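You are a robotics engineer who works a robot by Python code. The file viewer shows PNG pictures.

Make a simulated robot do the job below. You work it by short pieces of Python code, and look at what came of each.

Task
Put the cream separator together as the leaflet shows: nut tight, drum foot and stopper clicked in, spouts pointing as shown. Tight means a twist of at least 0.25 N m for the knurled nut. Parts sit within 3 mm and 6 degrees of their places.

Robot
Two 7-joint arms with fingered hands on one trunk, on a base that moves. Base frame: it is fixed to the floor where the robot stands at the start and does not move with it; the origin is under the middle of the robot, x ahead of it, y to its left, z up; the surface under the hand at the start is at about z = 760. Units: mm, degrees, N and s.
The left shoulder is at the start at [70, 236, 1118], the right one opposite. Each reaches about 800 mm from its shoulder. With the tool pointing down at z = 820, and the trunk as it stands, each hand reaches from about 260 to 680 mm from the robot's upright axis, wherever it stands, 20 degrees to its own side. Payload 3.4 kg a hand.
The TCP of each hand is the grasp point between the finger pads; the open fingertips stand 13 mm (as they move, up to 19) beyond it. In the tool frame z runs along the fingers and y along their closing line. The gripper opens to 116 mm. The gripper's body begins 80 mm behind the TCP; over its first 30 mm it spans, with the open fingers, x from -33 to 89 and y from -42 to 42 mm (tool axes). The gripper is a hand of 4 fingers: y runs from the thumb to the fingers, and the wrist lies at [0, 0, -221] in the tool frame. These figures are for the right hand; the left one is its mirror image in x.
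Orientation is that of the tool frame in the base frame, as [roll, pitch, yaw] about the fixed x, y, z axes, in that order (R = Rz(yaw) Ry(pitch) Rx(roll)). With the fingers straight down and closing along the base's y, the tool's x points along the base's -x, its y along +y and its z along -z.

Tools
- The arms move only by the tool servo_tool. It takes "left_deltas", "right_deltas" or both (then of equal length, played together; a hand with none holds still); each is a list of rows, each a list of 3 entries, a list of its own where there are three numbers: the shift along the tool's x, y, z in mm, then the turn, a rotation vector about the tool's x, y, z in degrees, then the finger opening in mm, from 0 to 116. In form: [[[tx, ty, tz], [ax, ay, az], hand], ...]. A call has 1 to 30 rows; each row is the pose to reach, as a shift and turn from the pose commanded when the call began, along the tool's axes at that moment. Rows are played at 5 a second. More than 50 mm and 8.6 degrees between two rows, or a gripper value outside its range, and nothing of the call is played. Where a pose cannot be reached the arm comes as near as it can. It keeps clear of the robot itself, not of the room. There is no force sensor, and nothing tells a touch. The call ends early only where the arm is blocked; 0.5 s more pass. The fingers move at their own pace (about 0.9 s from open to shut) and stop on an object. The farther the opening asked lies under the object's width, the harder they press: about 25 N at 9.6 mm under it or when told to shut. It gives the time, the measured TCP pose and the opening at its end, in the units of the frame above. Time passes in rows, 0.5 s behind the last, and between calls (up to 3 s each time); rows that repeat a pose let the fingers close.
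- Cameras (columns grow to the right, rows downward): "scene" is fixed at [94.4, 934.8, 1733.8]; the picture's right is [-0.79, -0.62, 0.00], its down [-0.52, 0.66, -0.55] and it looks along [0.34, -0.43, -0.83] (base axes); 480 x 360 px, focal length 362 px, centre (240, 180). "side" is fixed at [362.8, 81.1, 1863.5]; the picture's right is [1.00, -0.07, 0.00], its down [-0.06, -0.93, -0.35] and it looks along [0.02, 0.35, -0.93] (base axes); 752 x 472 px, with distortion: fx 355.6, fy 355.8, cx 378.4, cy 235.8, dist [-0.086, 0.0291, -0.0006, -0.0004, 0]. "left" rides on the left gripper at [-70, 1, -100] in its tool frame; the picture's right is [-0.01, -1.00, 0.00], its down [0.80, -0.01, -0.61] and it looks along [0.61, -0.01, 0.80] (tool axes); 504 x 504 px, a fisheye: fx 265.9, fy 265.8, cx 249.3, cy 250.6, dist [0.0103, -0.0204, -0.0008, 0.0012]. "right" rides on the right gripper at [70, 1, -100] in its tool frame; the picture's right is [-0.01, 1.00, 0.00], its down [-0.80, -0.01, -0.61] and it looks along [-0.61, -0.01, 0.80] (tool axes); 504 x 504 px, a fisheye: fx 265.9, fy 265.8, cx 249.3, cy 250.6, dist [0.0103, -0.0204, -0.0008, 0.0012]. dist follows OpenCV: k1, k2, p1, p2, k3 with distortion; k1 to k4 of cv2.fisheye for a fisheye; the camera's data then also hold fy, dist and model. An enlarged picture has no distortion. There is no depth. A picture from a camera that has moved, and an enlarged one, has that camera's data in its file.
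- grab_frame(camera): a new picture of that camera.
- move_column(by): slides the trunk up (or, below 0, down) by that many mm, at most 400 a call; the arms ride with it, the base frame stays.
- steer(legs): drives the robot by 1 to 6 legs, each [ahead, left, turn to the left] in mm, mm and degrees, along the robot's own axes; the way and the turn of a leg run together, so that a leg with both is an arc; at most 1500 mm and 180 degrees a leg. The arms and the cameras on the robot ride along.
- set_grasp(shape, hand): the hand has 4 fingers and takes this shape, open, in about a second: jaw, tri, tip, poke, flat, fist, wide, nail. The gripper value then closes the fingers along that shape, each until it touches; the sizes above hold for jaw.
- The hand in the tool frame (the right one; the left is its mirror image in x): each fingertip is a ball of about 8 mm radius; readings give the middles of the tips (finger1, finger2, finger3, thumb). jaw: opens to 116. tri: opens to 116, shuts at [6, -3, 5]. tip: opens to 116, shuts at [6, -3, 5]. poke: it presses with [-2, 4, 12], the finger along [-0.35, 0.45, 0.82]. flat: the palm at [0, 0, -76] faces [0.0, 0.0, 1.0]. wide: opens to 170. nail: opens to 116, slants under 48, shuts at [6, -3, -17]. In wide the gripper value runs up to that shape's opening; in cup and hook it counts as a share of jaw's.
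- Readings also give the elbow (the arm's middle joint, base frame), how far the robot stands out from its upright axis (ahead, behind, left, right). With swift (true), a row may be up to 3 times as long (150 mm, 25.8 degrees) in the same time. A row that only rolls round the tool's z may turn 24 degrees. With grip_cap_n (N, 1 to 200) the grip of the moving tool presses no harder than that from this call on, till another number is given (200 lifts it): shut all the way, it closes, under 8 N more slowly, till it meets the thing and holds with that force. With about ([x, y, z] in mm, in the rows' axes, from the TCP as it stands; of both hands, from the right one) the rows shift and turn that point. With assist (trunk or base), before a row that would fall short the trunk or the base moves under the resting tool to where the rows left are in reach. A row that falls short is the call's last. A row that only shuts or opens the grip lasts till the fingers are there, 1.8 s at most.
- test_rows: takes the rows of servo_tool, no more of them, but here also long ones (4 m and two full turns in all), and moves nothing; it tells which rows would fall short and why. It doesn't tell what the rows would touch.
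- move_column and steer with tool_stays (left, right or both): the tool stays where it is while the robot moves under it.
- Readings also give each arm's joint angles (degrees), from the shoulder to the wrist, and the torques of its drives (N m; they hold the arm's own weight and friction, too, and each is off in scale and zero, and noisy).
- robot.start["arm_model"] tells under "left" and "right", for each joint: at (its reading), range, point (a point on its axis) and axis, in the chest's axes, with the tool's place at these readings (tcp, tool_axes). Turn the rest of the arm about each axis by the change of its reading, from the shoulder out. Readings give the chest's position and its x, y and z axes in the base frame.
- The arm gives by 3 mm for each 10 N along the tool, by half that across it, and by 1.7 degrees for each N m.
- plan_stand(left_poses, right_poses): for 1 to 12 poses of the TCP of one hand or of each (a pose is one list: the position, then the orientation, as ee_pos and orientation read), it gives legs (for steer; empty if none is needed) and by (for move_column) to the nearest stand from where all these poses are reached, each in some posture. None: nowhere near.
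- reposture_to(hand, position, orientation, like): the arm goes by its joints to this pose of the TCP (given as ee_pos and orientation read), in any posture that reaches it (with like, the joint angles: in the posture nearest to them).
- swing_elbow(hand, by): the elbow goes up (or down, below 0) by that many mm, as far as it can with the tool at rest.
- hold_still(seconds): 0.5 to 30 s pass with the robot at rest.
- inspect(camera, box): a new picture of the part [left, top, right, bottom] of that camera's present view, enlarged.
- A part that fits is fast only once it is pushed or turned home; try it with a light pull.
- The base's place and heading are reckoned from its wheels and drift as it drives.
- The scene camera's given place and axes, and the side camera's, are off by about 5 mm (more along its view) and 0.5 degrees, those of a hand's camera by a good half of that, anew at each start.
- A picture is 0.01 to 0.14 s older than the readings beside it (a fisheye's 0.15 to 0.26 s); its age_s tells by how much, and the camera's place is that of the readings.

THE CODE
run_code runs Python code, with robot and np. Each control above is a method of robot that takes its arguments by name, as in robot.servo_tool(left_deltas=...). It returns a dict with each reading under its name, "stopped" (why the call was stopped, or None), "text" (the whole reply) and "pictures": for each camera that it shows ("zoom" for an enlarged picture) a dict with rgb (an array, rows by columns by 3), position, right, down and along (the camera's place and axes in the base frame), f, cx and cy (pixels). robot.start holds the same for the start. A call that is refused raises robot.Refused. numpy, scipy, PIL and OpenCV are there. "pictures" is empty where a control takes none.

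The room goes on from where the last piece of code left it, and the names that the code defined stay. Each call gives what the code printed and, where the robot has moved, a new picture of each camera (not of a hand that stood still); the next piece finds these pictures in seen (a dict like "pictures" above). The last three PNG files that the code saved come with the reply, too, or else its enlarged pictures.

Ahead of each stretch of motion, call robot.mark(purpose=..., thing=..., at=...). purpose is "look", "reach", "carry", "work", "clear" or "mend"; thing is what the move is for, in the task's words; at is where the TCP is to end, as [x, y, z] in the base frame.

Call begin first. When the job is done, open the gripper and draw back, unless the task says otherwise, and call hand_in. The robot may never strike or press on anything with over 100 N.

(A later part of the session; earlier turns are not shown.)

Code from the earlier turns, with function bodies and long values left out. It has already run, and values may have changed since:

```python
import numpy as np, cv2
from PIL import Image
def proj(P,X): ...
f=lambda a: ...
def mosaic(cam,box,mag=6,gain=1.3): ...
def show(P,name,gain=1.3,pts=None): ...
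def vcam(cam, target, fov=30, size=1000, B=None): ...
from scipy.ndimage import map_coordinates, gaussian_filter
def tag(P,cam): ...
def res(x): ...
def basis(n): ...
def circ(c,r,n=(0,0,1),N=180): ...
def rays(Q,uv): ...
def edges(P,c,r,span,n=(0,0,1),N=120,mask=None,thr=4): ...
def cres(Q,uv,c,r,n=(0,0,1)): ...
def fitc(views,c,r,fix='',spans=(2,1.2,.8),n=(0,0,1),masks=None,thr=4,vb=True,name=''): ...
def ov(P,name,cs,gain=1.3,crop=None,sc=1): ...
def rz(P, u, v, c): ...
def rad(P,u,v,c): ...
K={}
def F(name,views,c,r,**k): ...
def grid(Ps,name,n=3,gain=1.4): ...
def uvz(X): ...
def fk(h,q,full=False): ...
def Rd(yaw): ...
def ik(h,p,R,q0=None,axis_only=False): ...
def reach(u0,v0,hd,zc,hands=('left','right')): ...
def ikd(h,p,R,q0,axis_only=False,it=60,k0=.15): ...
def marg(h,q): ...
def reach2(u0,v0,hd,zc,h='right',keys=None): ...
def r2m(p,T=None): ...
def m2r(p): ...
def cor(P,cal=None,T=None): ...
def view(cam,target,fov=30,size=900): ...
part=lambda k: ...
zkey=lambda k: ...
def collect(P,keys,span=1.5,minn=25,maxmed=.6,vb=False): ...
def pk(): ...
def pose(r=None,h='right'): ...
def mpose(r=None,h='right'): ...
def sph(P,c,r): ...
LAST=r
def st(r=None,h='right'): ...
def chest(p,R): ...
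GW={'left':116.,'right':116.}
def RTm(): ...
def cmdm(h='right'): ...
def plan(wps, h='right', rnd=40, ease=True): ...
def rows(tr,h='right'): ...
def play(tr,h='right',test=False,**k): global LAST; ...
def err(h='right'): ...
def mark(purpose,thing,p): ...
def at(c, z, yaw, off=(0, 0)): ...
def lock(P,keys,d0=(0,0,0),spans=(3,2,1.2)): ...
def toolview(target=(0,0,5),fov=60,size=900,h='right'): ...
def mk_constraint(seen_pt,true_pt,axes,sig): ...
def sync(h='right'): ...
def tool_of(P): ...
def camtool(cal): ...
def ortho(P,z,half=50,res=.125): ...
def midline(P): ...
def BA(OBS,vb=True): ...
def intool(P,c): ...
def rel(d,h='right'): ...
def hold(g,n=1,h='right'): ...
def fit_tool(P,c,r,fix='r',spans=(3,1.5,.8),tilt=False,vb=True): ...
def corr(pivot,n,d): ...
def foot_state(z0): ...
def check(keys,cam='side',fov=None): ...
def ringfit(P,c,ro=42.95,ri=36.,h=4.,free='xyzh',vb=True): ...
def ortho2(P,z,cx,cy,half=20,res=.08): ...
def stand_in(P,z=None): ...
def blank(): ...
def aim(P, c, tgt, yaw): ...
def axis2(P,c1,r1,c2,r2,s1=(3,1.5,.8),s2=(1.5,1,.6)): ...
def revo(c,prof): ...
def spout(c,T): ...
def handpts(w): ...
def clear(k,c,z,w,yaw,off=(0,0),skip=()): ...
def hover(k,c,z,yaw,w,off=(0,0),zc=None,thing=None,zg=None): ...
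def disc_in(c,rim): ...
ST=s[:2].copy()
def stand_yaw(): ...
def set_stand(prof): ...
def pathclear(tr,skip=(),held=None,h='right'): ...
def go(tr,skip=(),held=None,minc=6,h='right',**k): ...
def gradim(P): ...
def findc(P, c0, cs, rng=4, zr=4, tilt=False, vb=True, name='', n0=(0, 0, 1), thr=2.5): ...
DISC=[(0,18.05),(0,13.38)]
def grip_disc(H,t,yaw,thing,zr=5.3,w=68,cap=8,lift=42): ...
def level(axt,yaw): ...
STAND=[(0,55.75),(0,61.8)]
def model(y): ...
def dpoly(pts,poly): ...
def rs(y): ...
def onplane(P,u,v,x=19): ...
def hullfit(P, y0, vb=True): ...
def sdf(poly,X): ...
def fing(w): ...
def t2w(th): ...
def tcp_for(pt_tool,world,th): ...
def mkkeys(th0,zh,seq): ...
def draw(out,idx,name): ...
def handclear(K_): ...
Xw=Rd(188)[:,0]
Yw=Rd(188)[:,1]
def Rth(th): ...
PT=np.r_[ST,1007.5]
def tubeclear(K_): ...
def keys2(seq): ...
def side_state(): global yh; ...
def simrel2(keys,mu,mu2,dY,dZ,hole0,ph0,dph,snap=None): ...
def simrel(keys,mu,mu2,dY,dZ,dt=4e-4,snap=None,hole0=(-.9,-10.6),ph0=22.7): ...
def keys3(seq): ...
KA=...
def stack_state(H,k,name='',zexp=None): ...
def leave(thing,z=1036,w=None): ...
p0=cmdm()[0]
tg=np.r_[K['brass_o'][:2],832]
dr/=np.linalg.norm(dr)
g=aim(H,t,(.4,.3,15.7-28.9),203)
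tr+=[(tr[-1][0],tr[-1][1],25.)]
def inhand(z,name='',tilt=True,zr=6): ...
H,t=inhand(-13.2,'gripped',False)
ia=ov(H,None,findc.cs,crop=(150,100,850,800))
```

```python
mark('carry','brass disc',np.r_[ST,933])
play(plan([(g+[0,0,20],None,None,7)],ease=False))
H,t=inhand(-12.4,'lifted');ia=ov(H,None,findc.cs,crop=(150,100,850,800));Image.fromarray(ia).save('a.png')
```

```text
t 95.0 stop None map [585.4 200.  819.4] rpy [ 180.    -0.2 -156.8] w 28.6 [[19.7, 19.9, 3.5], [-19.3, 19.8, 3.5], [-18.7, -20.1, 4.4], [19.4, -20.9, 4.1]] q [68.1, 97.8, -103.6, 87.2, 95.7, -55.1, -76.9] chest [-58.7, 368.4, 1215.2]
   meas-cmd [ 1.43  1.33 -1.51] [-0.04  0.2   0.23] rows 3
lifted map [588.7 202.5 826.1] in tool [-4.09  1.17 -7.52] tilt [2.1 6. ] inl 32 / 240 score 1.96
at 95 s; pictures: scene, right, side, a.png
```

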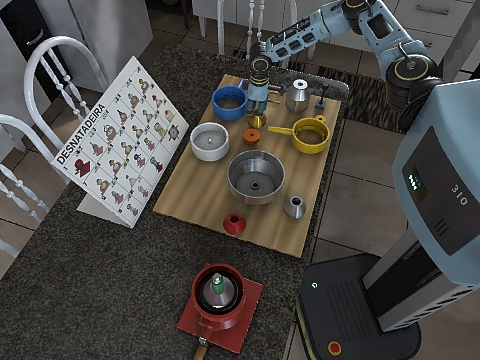

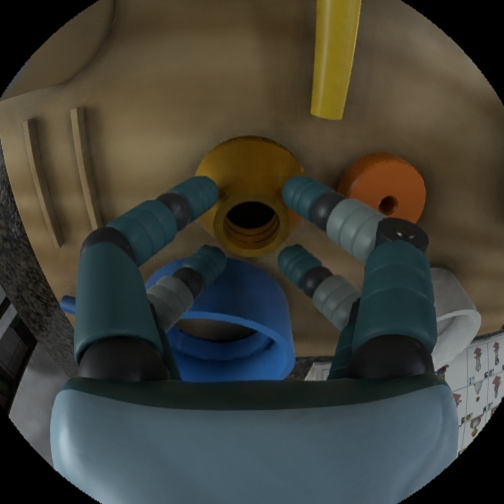

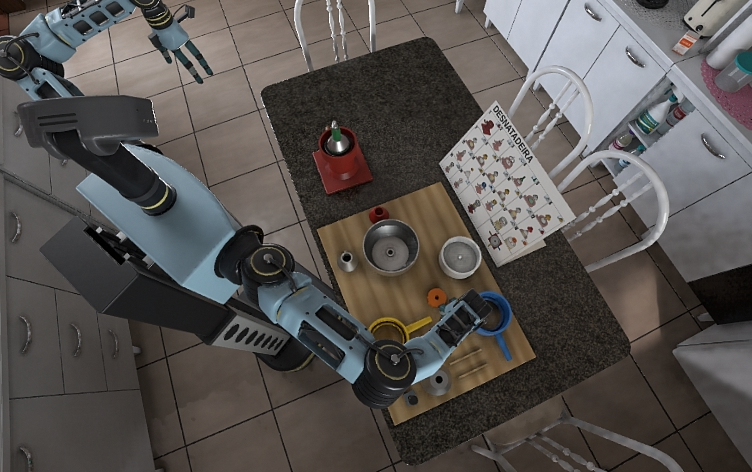

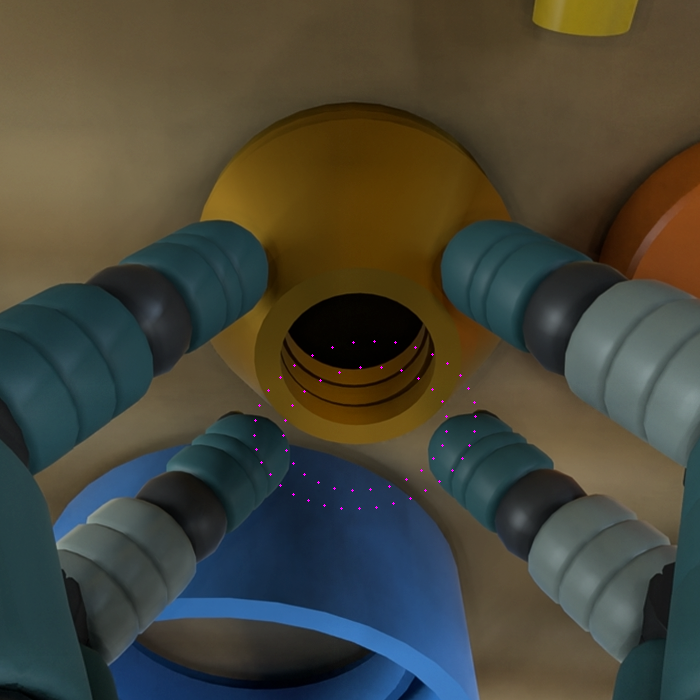

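```python
def settle(tr,n=1): return tr+[tr[-1]]*n
H=toolview((0,0,20),60,1000);t=findc(H,K['brass_o'],DISC,name='brass')
g=aim(H,t,(.4,.3,5.5-28.9),203);p0,R0=cmdm();mark('mend','brass disc',g)
GW['right']=50.
tr=[(p0,R0,50.)]+plan([(g+[0,0,16],203,66,12),(g,203,66,8)],rnd=0,ease=False);go(settle(tr),skip=('brass',),minc=2,grip_cap_n=6)
H,t=inhand(-23.4,'open at rim',False,3);ov(H,'a.png',findc.cs+[np.r_[t[:2],t[2]-28.9,33.85]],crop=(150,100,850,800));
```

```text
brass map [584.6 199.5 812.4] in tool [0.74 0.06 6.16] tilt [0. 0.] inl 224 / 240 score 3.70
clearance {'blue': (19.6, 0), 'yel': (17.7, 4), 'float': (8.4, 4)}
t 97.1 stop None map [585.  198.3 790.8] rpy [ 180.    -0.3 -156.8] w 65.2 [[19.1, 39.9, 5.3], [-18.8, 40.0, 5.6], [-19.6, -40.3, 4.8], [18.5, -40.6, 5.3]] q [65.5, 93.9, -106.4, 83.3, 98.1, -49.9, -78.0] chest [-58.7, 368.4, 1215.2]
   meas-cmd [ 1.37 -0.03 -0.55] [-0.08  0.3   0.23] rows 6
open at rim map [586.1 199.5 810.3] in tool [  0.26   0.58 -21.28] tilt [0. 0.] inl 224 / 240 score 3.83
at 97 s; pictures: scene, right, side, a.png
```

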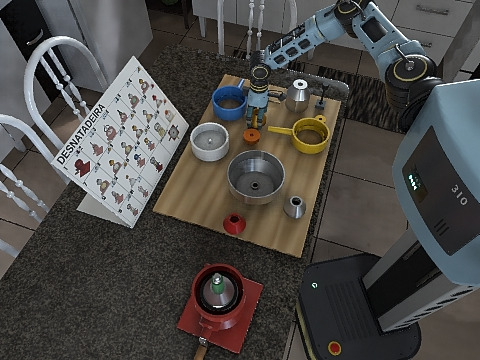

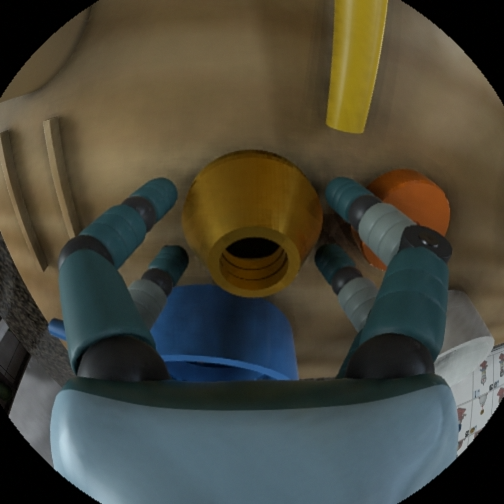

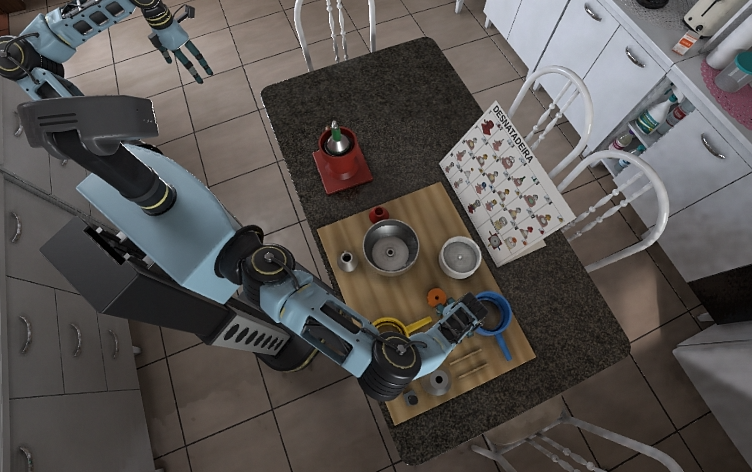

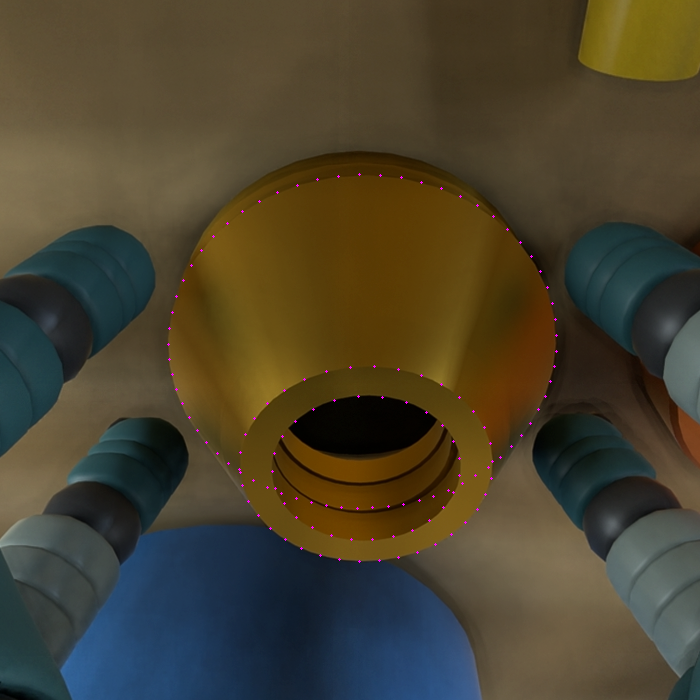

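```python
g=aim(H,t,(.3,.3,5.5-28.9),203);R0=Rd(203);mark('mend','brass disc',g)
play([(g,R0,66.),(g,R0,66.),(g,R0,45.)],grip_cap_n=6)
H,t=inhand(-23.4,'gripped',True,4);ov(H,'a.png',findc.cs+[np.r_[t[:2],t[2]-28.9,33.85]],crop=(150,100,850,800));
```

```text
t 98.7 stop None map [584.3 198.4 787.7] rpy [ 180.    -0.3 -156.8] w 47.2 [[19.0, 31.6, 3.8], [-18.7, 33.6, 3.9], [-19.3, -30.7, 3.7], [18.9, -30.1, 4.1]] q [65.3, 93.6, -106.5, 83.1, 98.2, -49.5, -78.0] chest [-58.7, 368.4, 1215.2]
   meas-cmd [ 0.56 -0.23 -1.53] [-0.08  0.3   0.23] rows 3
gripped map [584.5 199.4 811.3] in tool [  0.13   0.6  -25.24] tilt [-0.4  0.3] inl 229 / 240 score 3.84
at 99 s; pictures: scene, right, side, a.png
```

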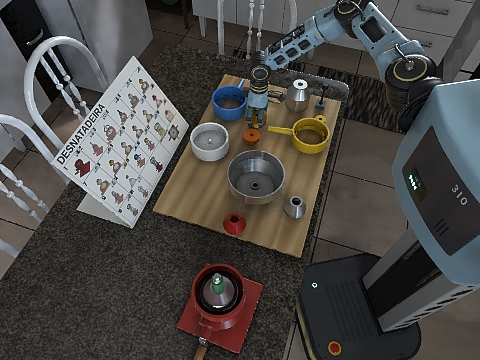

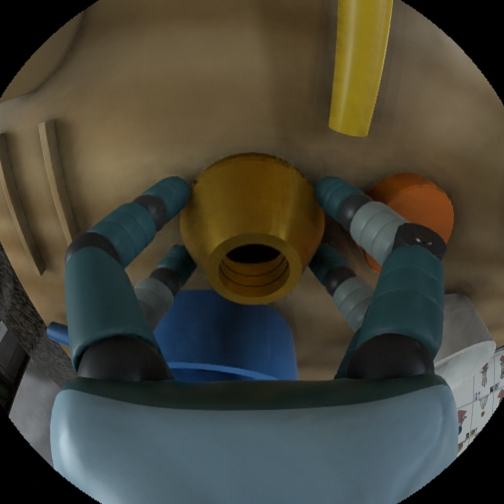

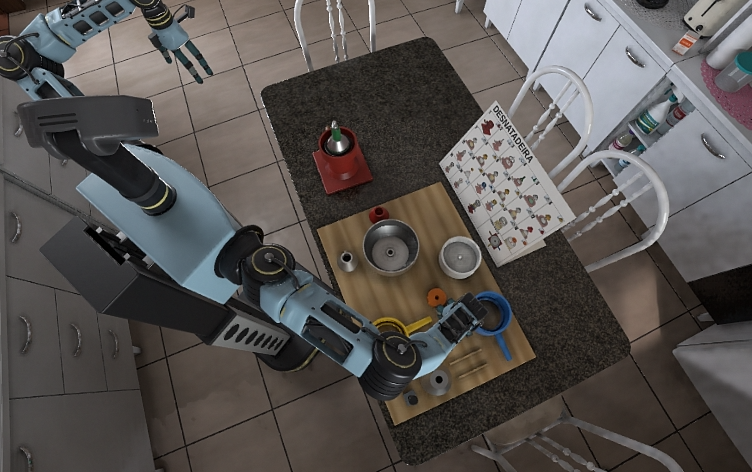

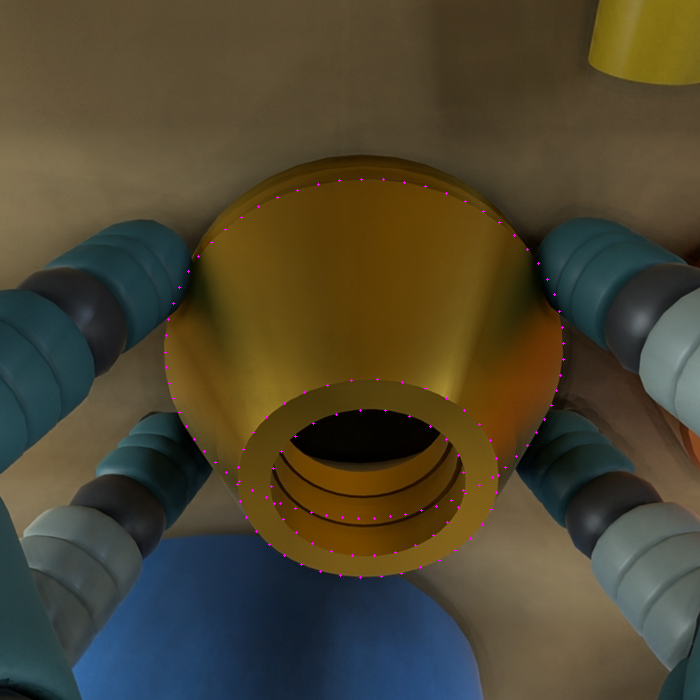

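```python
def gap_profile(P,t):
    # brightness down the far inside wall of the bore, and down the near rims
    p,R=tool_of(P);Q=cor(P);zs=np.arange(2,-24,-.1);X=t[:3]-R[:,0]*13.38+zs[:,None]*[0,0,1];uv=proj(Q,X);g=map_coordinates(P['rgb'].astype(float).mean(2),[uv[:,1],uv[:,0]],order=1)
    from scipy.signal import find_peaks
    i,_=find_peaks(-g,prominence=6);print('bore gaps at',zs[i].round(1))
gap_profile(H,t)
mark('carry','brass disc',np.r_[ST,933])
play(settle(plan([(g+[0,0,18],None,None,6)],ease=False)))
H,t=inhand(-24,'lifted',True,8);gap_profile(H,t);ov(H,'a.png',findc.cs+[np.r_[t[:2],t[2]-28.9,33.85]],crop=(150,100,850,800));
```

```text
bore gaps at [ -6.2 -12.9]
t 99.8 stop None map [583.7 199.1 806.5] rpy [-179.9   -0.3 -156.8] w 45.8 [[19.0, 31.2, 4.9], [-19.1, 32.4, 4.7], [-18.8, -30.8, 5.7], [18.9, -30.7, 5.2]] q [66.2, 96.1, -104.3, 85.7, 96.7, -52.6, -77.2] chest [-58.8, 368.4, 1215.2]
   meas-cmd [-0.03  0.5  -0.74] [-0.17  0.26  0.23] rows 4
lifted map [594.6 200.6 817. ] in tool [-10.88  -4.4  -13.19] tilt [-2.7  4.6] inl 22 / 240 score 1.88
bore gaps at [ -0.3 -19.6]
at 100 s; pictures: scene, right, side, a.png
```

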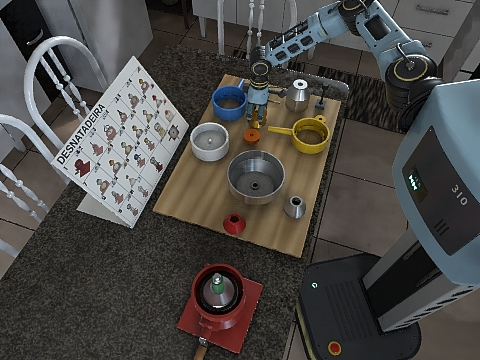

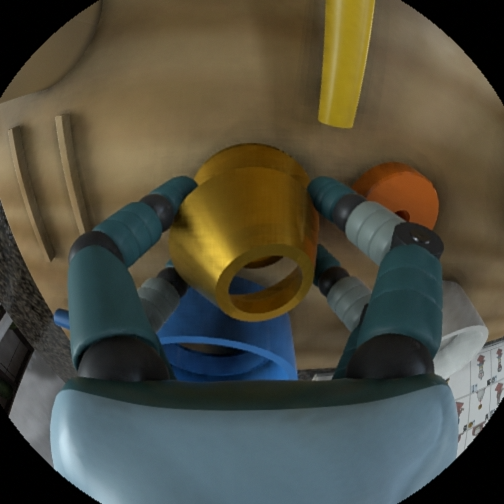

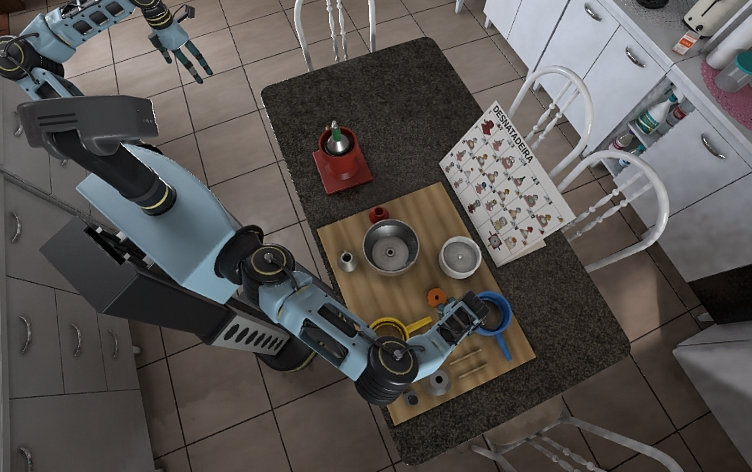

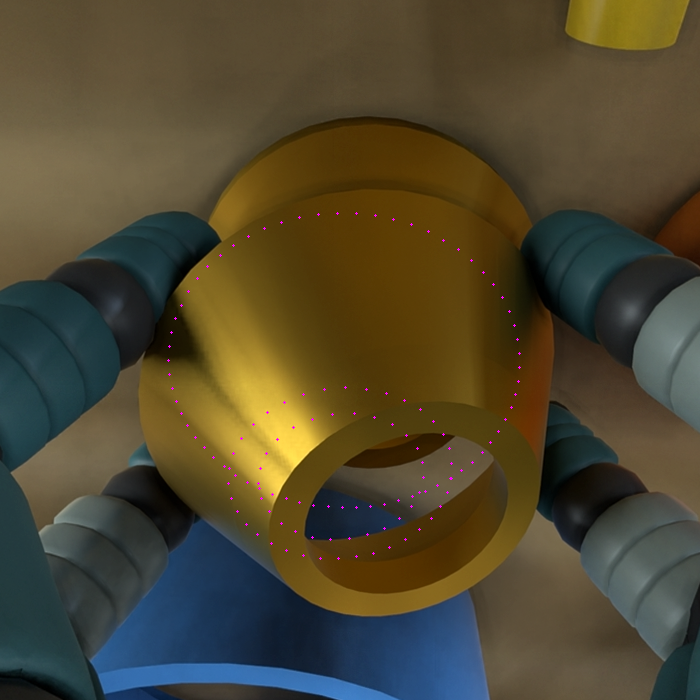

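```python
p,R=tool_of(H);a0=R@np.array([0,.2,-.98]);y=findc(H,p+R@[.5,5,-32],DISC,rng=3,zr=5,tilt=True,n0=a0);n=np.r_[y[3:],1];n/=np.linalg.norm(n)
y=findc(H,y[:3],DISC+[(-28.9,33.85)],rng=1,zr=1,tilt=True,n0=n);n=np.r_[y[3:],1];n/=np.linalg.norm(n)
print('axis in tool',(R.T@n).round(3),'rim centre',intool(H,y[:3]-28.9*n).round(1))
def contacts(H,y,n):
    rim=np.array([intool(H,q) for q in circ(y[:3]-28.9*n,33.85,n,720)])
    for tp in LAST['right_fingertips']:
        tp=np.array(tp);sg=np.sign(tp[1]);w=2*(abs(tp[1])-8);D=np.array([tp[0],sg*np.interp(w,[12,40,92],[25.5,36,54]),np.interp(w,[12,40,92],[-10.5,-11,-13])]);u=(D-tp)/np.linalg.norm(D-tp)
        al=np.clip((rim-tp)@u,0,40);d=np.linalg.norm(rim-tp-al[:,None]*u,axis=1);j=d.argmin();print(tp,'rim pt',rim[j].round(1),'along %.1f perp %.1f'%((rim[j]-tp)@u,d[j]))
contacts(H,y,n);ov(H,'a.png',findc.cs,crop=(150,100,850,800))
Sx=view('scene',y[:3],7,700);Sd=view('side',y[:3],8,700);grid([Sx,Sd],'b.png',2)
```

```text
map [579.8 204.2 838. ] in tool [  1.43   4.79 -34.15] tilt [-6.8 11.9] inl 223 / 240 score 3.52
 map [580.1 204.3 837.7] in tool [  1.15   4.79 -33.87] tilt [-7.  11.5] inl 286 / 360 score 3.37
axis in tool [ 0.039  0.226 -0.973] rim centre [ 0.  -1.7 -5.7]
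[19.  31.2  4.9] rim pt [16.2 27.1  1.6] along 1.4 perp 5.8
[-19.1  32.4   4.7] rim pt [-15.8  27.6   0.4] along 2.1 perp 6.9
[-18.8 -30.8   5.7] rim pt [-15.6 -30.8 -13.1] along 17.3 perp 8.0
[ 18.9 -30.7   5.2] rim pt [ 16.1 -30.9 -11.8] along 15.7 perp 7.2
at 100 s; pictures: a.png, b.png
```

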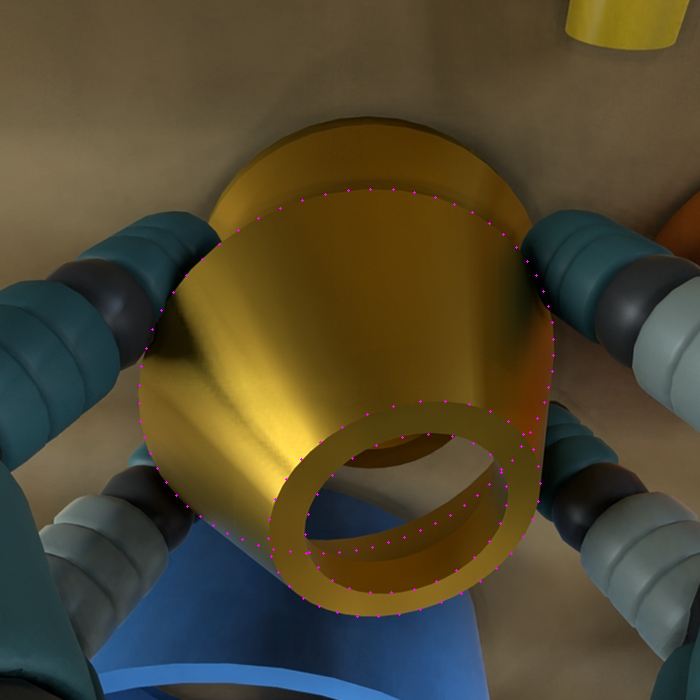

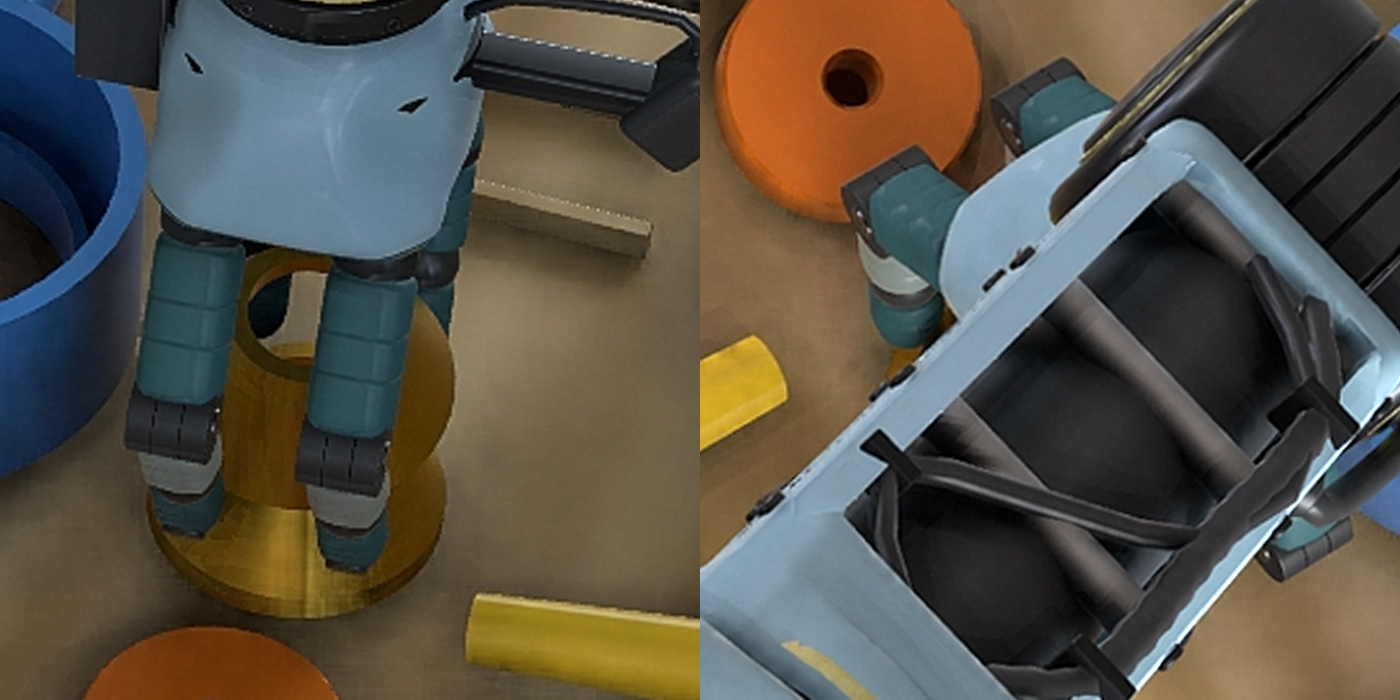

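```python
p0,R0=cmdm();mark('mend','brass disc',g+[0,0,10])
tr=[(g+[0,0,11],R0,45.),(g+[0,0,4],R0,46.),(g+[0,0,2],R0,54.),(g+[0,0,2],R0,64.),(g+[0,0,6],R0,64.),(g+[0,0,10],R0,60.),(g+[0,0,10],R0,56.)]
play(tr)
H,t=inhand(-13.4,'back on stack',True,5);gap_profile(H,t);ov(H,'a.png',findc.cs+[np.r_[t[:2],t[2]-28.9,33.85]],crop=(150,100,850,800));
```

```text
t 102.2 stop None map [584.6 200.6 798.7] rpy [ 180.    -0.2 -156.8] w 56.9 [[18.7, 35.8, 4.7], [-19.1, 36.4, 5.3], [-19.1, -35.8, 5.1], [17.5, -37.0, 5.5]] q [65.2, 95.0, -104.8, 84.6, 97.3, -51.1, -77.5] chest [-58.7, 368.4, 1215.2]
   meas-cmd [ 0.88  1.98 -0.54] [-0.04  0.2   0.23] rows 7
back on stack map [581.1 204.  812.9] in tool [  1.02   5.41 -16.9 ] tilt [-4.5  8.4] inl 227 / 240 score 2.38
bore gaps at [ -6.1 -15.5]
at 102 s; pictures: scene, right, side, a.png
```

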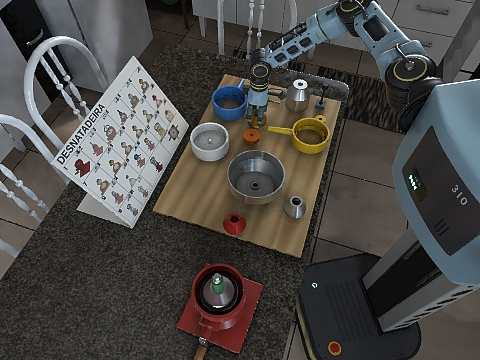

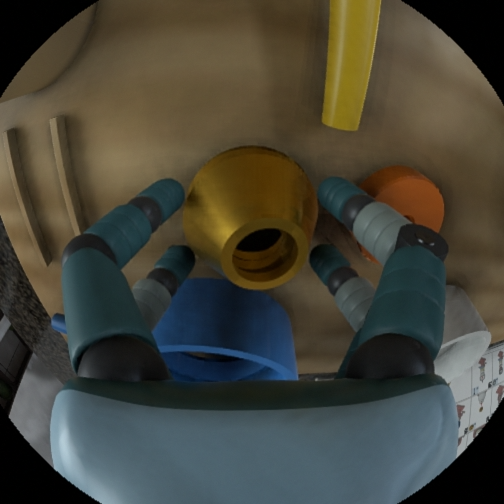

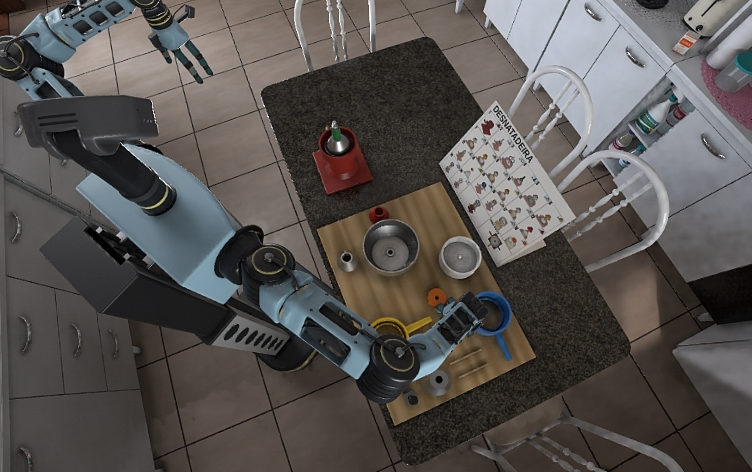

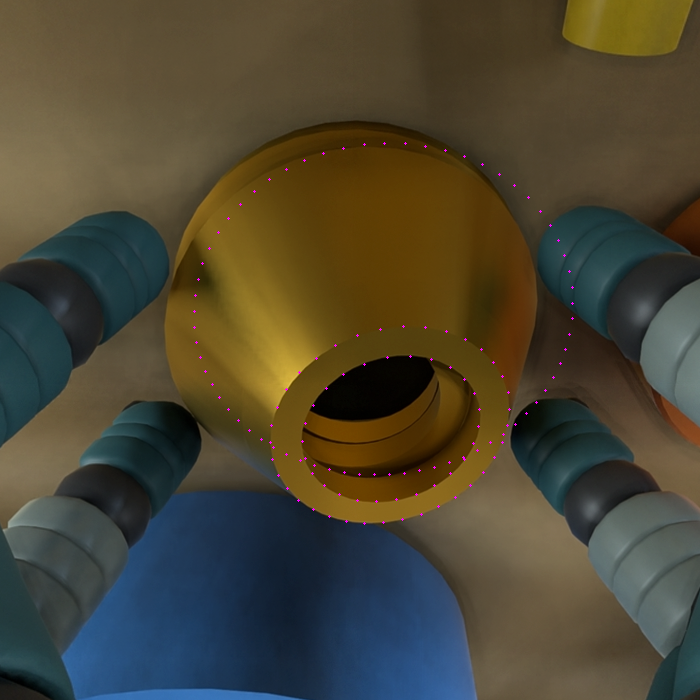

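```python
p0,R0=cmdm();g2=rel([.3,0,-5]);mark('mend','brass disc',g2)
play([(g2,R0,58.),(g2,R0,58.),(g2,R0,10.),(g2,R0,10.)],grip_cap_n=18)
H,t=inhand(-10,'squeezed',True,6);gap_profile(H,t);ov(H,'a.png',findc.cs,crop=(150,100,850,800));print(LAST['right_joint torques'])
```

```text
t 104.0 stop None map [582.  199.2 804.5] rpy [ 180.    -0.3 -156.8] w 37.9 [[19.0, 26.5, 3.7], [-18.6, 26.6, 4.0], [-19.6, -26.2, 4.2], [18.8, -25.8, 3.7]] q [65.5, 95.8, -104.0, 85.5, 96.9, -52.2, -77.2] chest [-59.3, 368.7, 1215.2]
   meas-cmd [-1.46  0.63  0.26] [-0.08  0.3   0.23] rows 4
squeezed map [581.8 200.8 811.4] in tool [ 0.68  0.34 -9.38] tilt [0.1 0.2] inl 223 / 240 score 3.80
bore gaps at [ -6.2 -12.8]
[3.51, 4.97, 4.64, -0.72, -0.07, -0.08, -0.08]
at 104 s; pictures: scene, right, side, a.png
```

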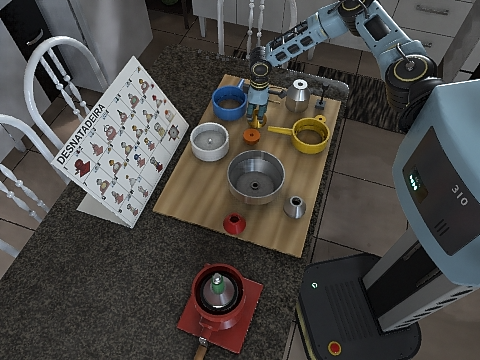

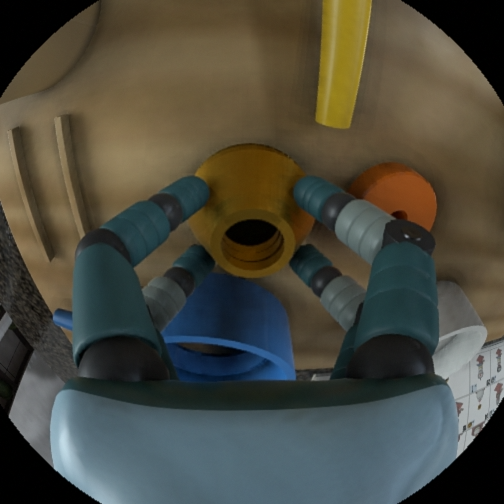

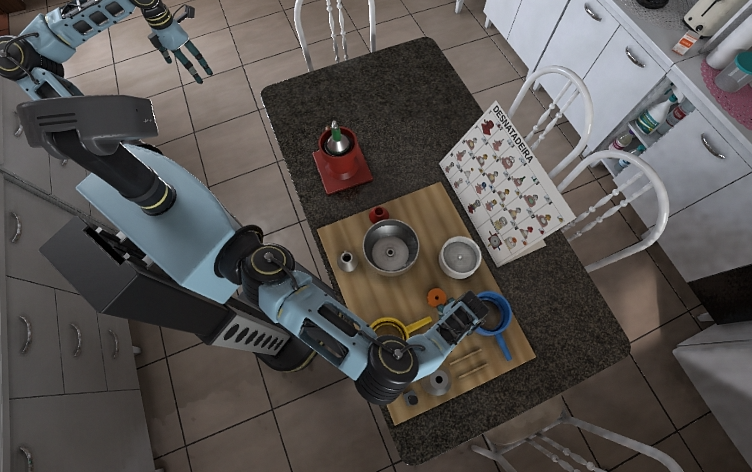

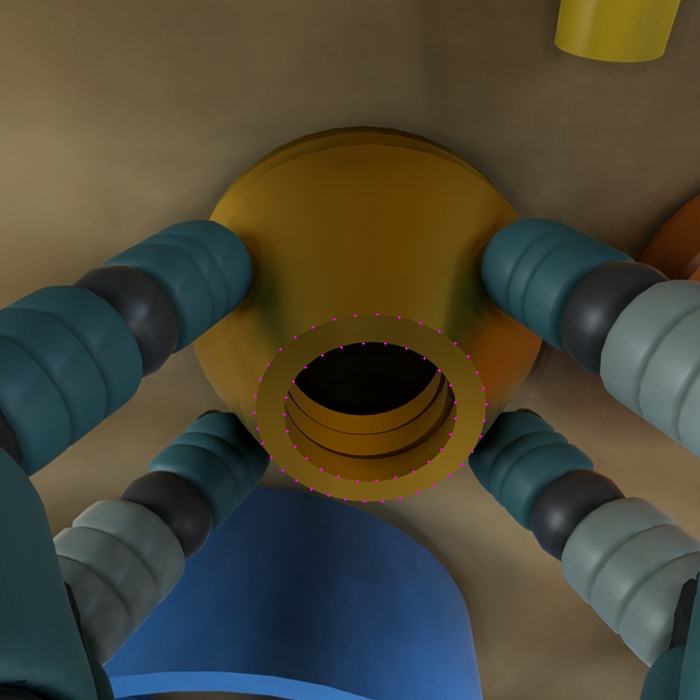

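```python
mark('carry','brass disc',np.r_[ST,933])
play(settle(plan([(g2+[0,0,8],None,None,4)],ease=False)))
H,t=inhand(-6,'lifted',True,6);gap_profile(H,t);ov(H,'a.png',findc.cs,crop=(150,100,850,800));print(LAST['right_joint torques'])
```

```text
t 105.3 stop None map [584.9 199.4 811.9] rpy [-179.9   -0.2 -156.8] w 29.5 [[18.9, 20.9, 3.2], [-19.2, 20.2, 2.9], [-18.9, -19.7, 3.3], [19.4, -20.0, 3.7]] q [65.9, 96.8, -103.0, 86.3, 96.5, -53.5, -77.1] chest [-59.1, 368.5, 1215.2]
   meas-cmd [ 1.44  0.91 -0.34] [-0.13  0.16  0.23] rows 3
lifted map [583.2 199.1 813. ] in tool [ 0.99 -0.09 -1.66] tilt [-0.1  0.1] inl 220 / 240 score 3.73
bore gaps at [ -6.1 -13.3]
[3.28, 4.26, 4.97, -0.16, 0.06, -0.12, -0.08]
at 105 s; pictures: scene, right, side, a.png
```

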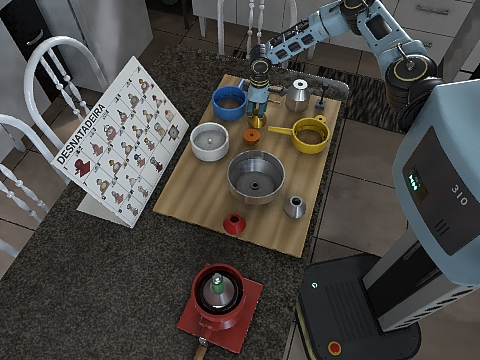

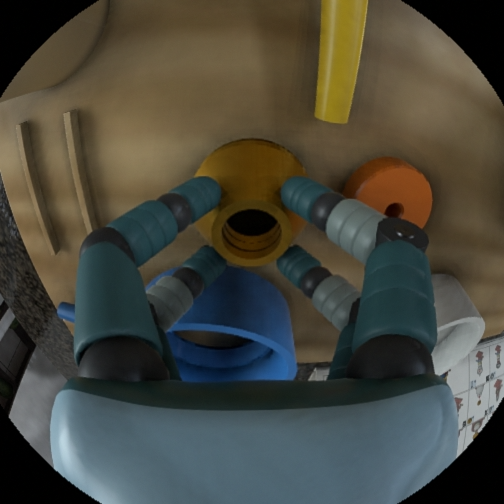

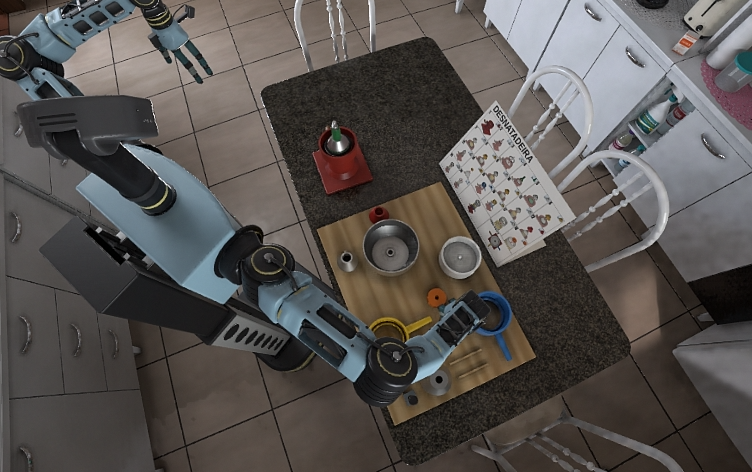

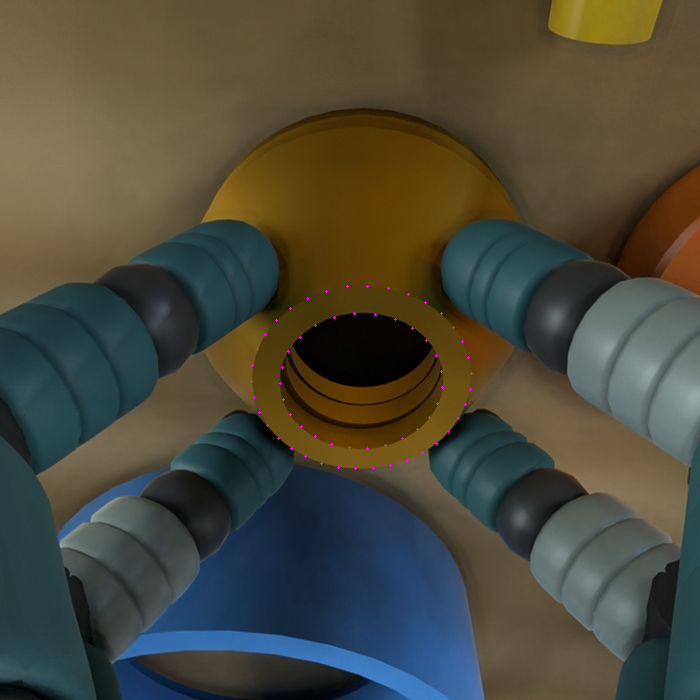

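```python
g3=aim(H,t,(.4,.3,5.8-28.9),203);print(g3);R0=Rd(203);p0=cmdm()[0];mark('mend','brass disc',g3)
tr=[(p0,R0,48.),(g3+[0,0,14],R0,62.),(g3+[0,0,7],R0,65.),(g3+[0,0,2],R0,65.),(g3,R0,65.),(g3,R0,65.),(g3,R0,65.)]
play(tr,grip_cap_n=4)
H,t=inhand(-23.1,'open at rim',True,3);gap_profile(H,t);ov(H,'a.png',findc.cs+[np.r_[t[:2],t[2]-28.9,33.85]],crop=(150,100,850,800));print(LAST['right_joint torques'])
```

```text
[583.02921413 197.93509639 790.83505254]
t 107.6 stop None map [583.7 198.7 791. ] rpy [ 180.    -0.3 -156.8] w 64.3 [[19.7, 39.7, 5.0], [-19.0, 39.8, 4.3], [-18.5, -40.0, 5.5], [18.8, -39.7, 5.0]] q [64.0, 94.0, -105.1, 83.5, 98.2, -49.7, -77.9] chest [-58.7, 368.4, 1215.2]
   meas-cmd [0.62 0.79 0.2 ] [-0.08  0.3   0.23] rows 7
open at rim map [583.4 199.6 811.3] in tool [  0.15   0.51 -22.61] tilt [-0.2  0.3] inl 233 / 240 score 3.79
bore gaps at [ -6.3 -13.2]
[3.3, 4.43, 5.69, -0.63, -0.03, 0.11, 0.07]
at 108 s; pictures: scene, right, side, a.png
```

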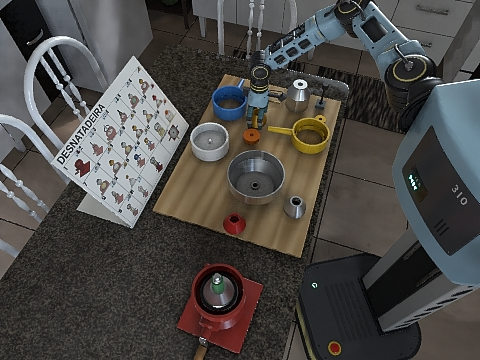

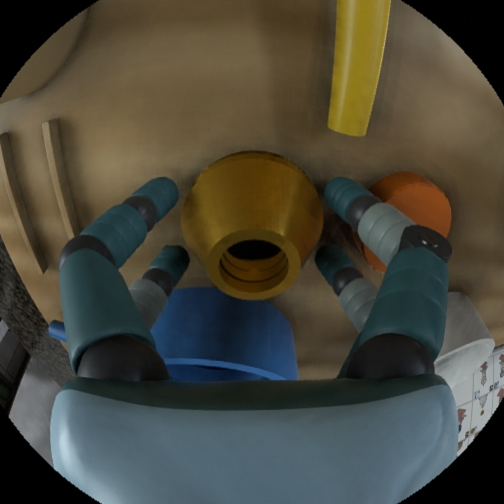

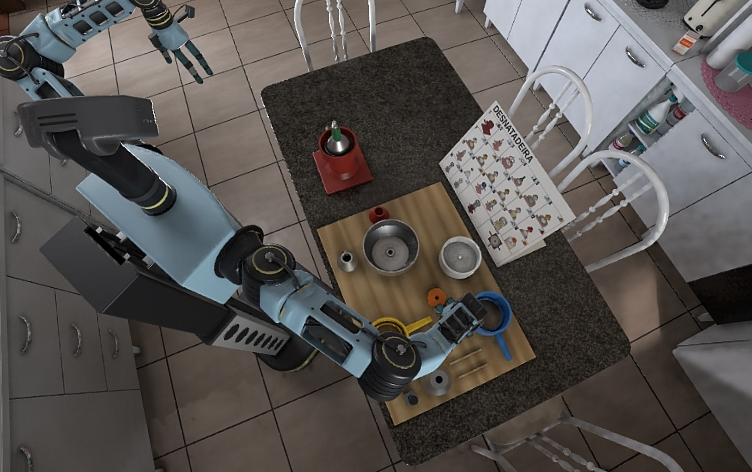

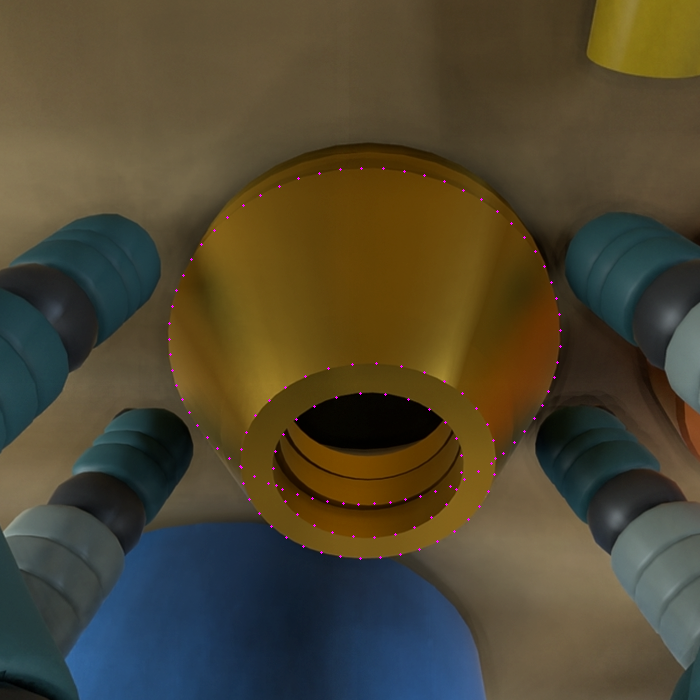

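```python
import inspect as _i
print(st())
print(cmdm(), GW)
```

```text
t 107.6 stop None map [583.7 198.7 791. ] rpy [ 180.    -0.3 -156.8] w 64.3 [[19.7, 39.7, 5.0], [-19.0, 39.8, 4.3], [-18.5, -40.0, 5.5], [18.8, -39.7, 5.0]] q [64.0, 94.0, -105.1, 83.5, 98.2, -49.7, -77.9] chest [-58.7, 368.4, 1215.2]
None
(array([583.02921413, 197.93509639, 790.83505254]), array([[-9.20504853e-01, -3.90731128e-01, -4.79813791e-17],
       [-3.90731128e-01,  9.20504853e-01,  1.12819774e-16],
       [-1.58895013e-20,  1.22506613e-16, -1.00000000e+00]])) {'left': 116.0, 'right': 65.0}
at 108 s; pictures: none, as the robot has not moved
```

```python
mark('reach','brass disc',cmdm()[0])
play(hold(50,3),grip_cap_n=4)
P,t=inhand(-23,'brass in hand')
ov(P,'a.png',findc.cs)
```

```text
t 108.8 stop None map [583.6 198.8 791. ] rpy [ 180.    -0.3 -156.8] w 53.7 [[18.8, 35.6, 3.6], [-19.1, 35.3, 5.1], [-19.2, -35.1, 4.8], [19.7, -34.9, 3.9]] q [64.0, 94.0, -105.1, 83.5, 98.1, -49.7, -77.9] chest [-58.8, 368.4, 1215.2]
   meas-cmd [0.52 0.89 0.2 ] [-0.08  0.3   0.23] rows 3
brass in hand map [583.4 199.9 811.9] in tool [  0.04   0.64 -23.13] tilt [-0.3  0.4] inl 230 / 240 score 3.82
at 109 s; pictures: scene, right, side, a.png
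```

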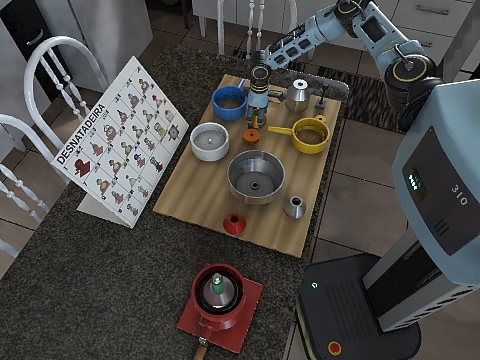

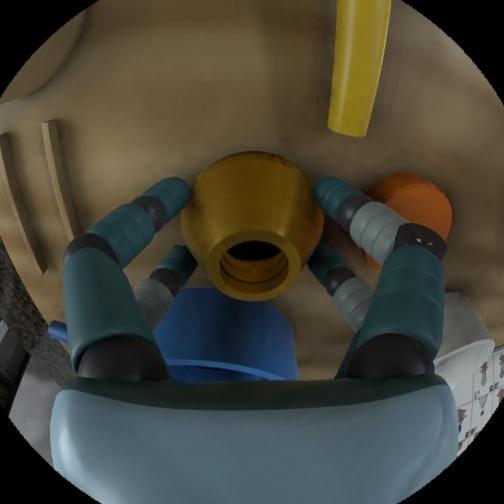

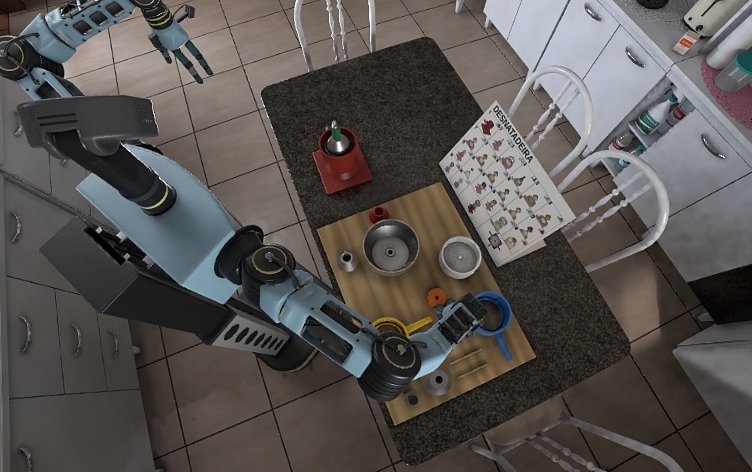

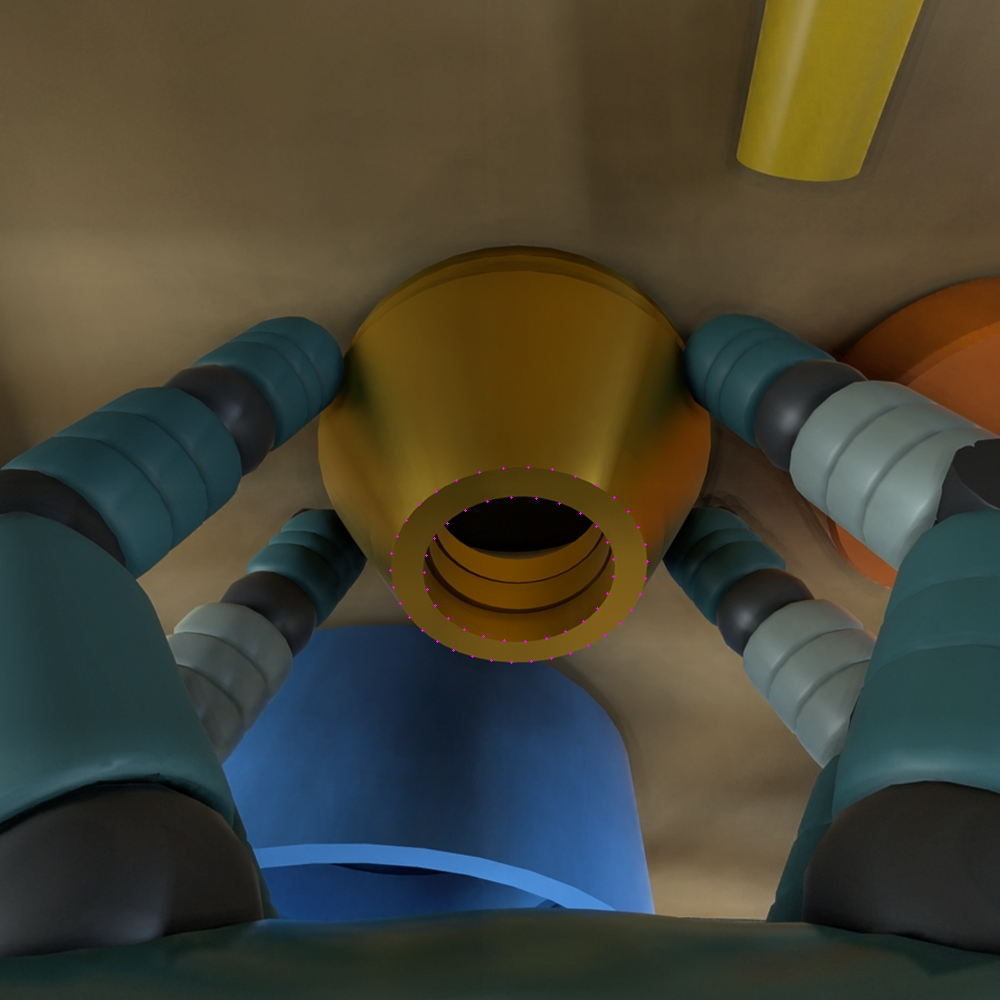

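```python
p0=cmdm()[0]
mark('carry','brass disc',p0+[0,0,22])
play(settle(plan([(p0+[0,0,22],None,None,8)]),1))
P,t=inhand(-23,'brass lifted')
ov(P,'a.png',findc.cs)
```

```text
t 110.1 stop None map [583.9 198.  811.4] rpy [-179.9   -0.2 -156.8] w 48.6 [[18.9, 31.5, 4.5], [-19.3, 31.8, 4.6], [-19.4, -31.7, 5.6], [18.9, -32.4, 4.9]] q [65.1, 97.0, -102.4, 86.4, 96.6, -53.3, -77.2] chest [-58.8, 368.4, 1215.2]
   meas-cmd [ 0.91  0.11 -1.4 ] [-0.13  0.16  0.23] rows 5
brass lifted map [584.  203.2 829. ] in tool [ -2.     4.88 -17.98] tilt [-1.7  3.5] inl 20 / 240 score 1.87
at 110 s; pictures: scene, right, side, a.png
```

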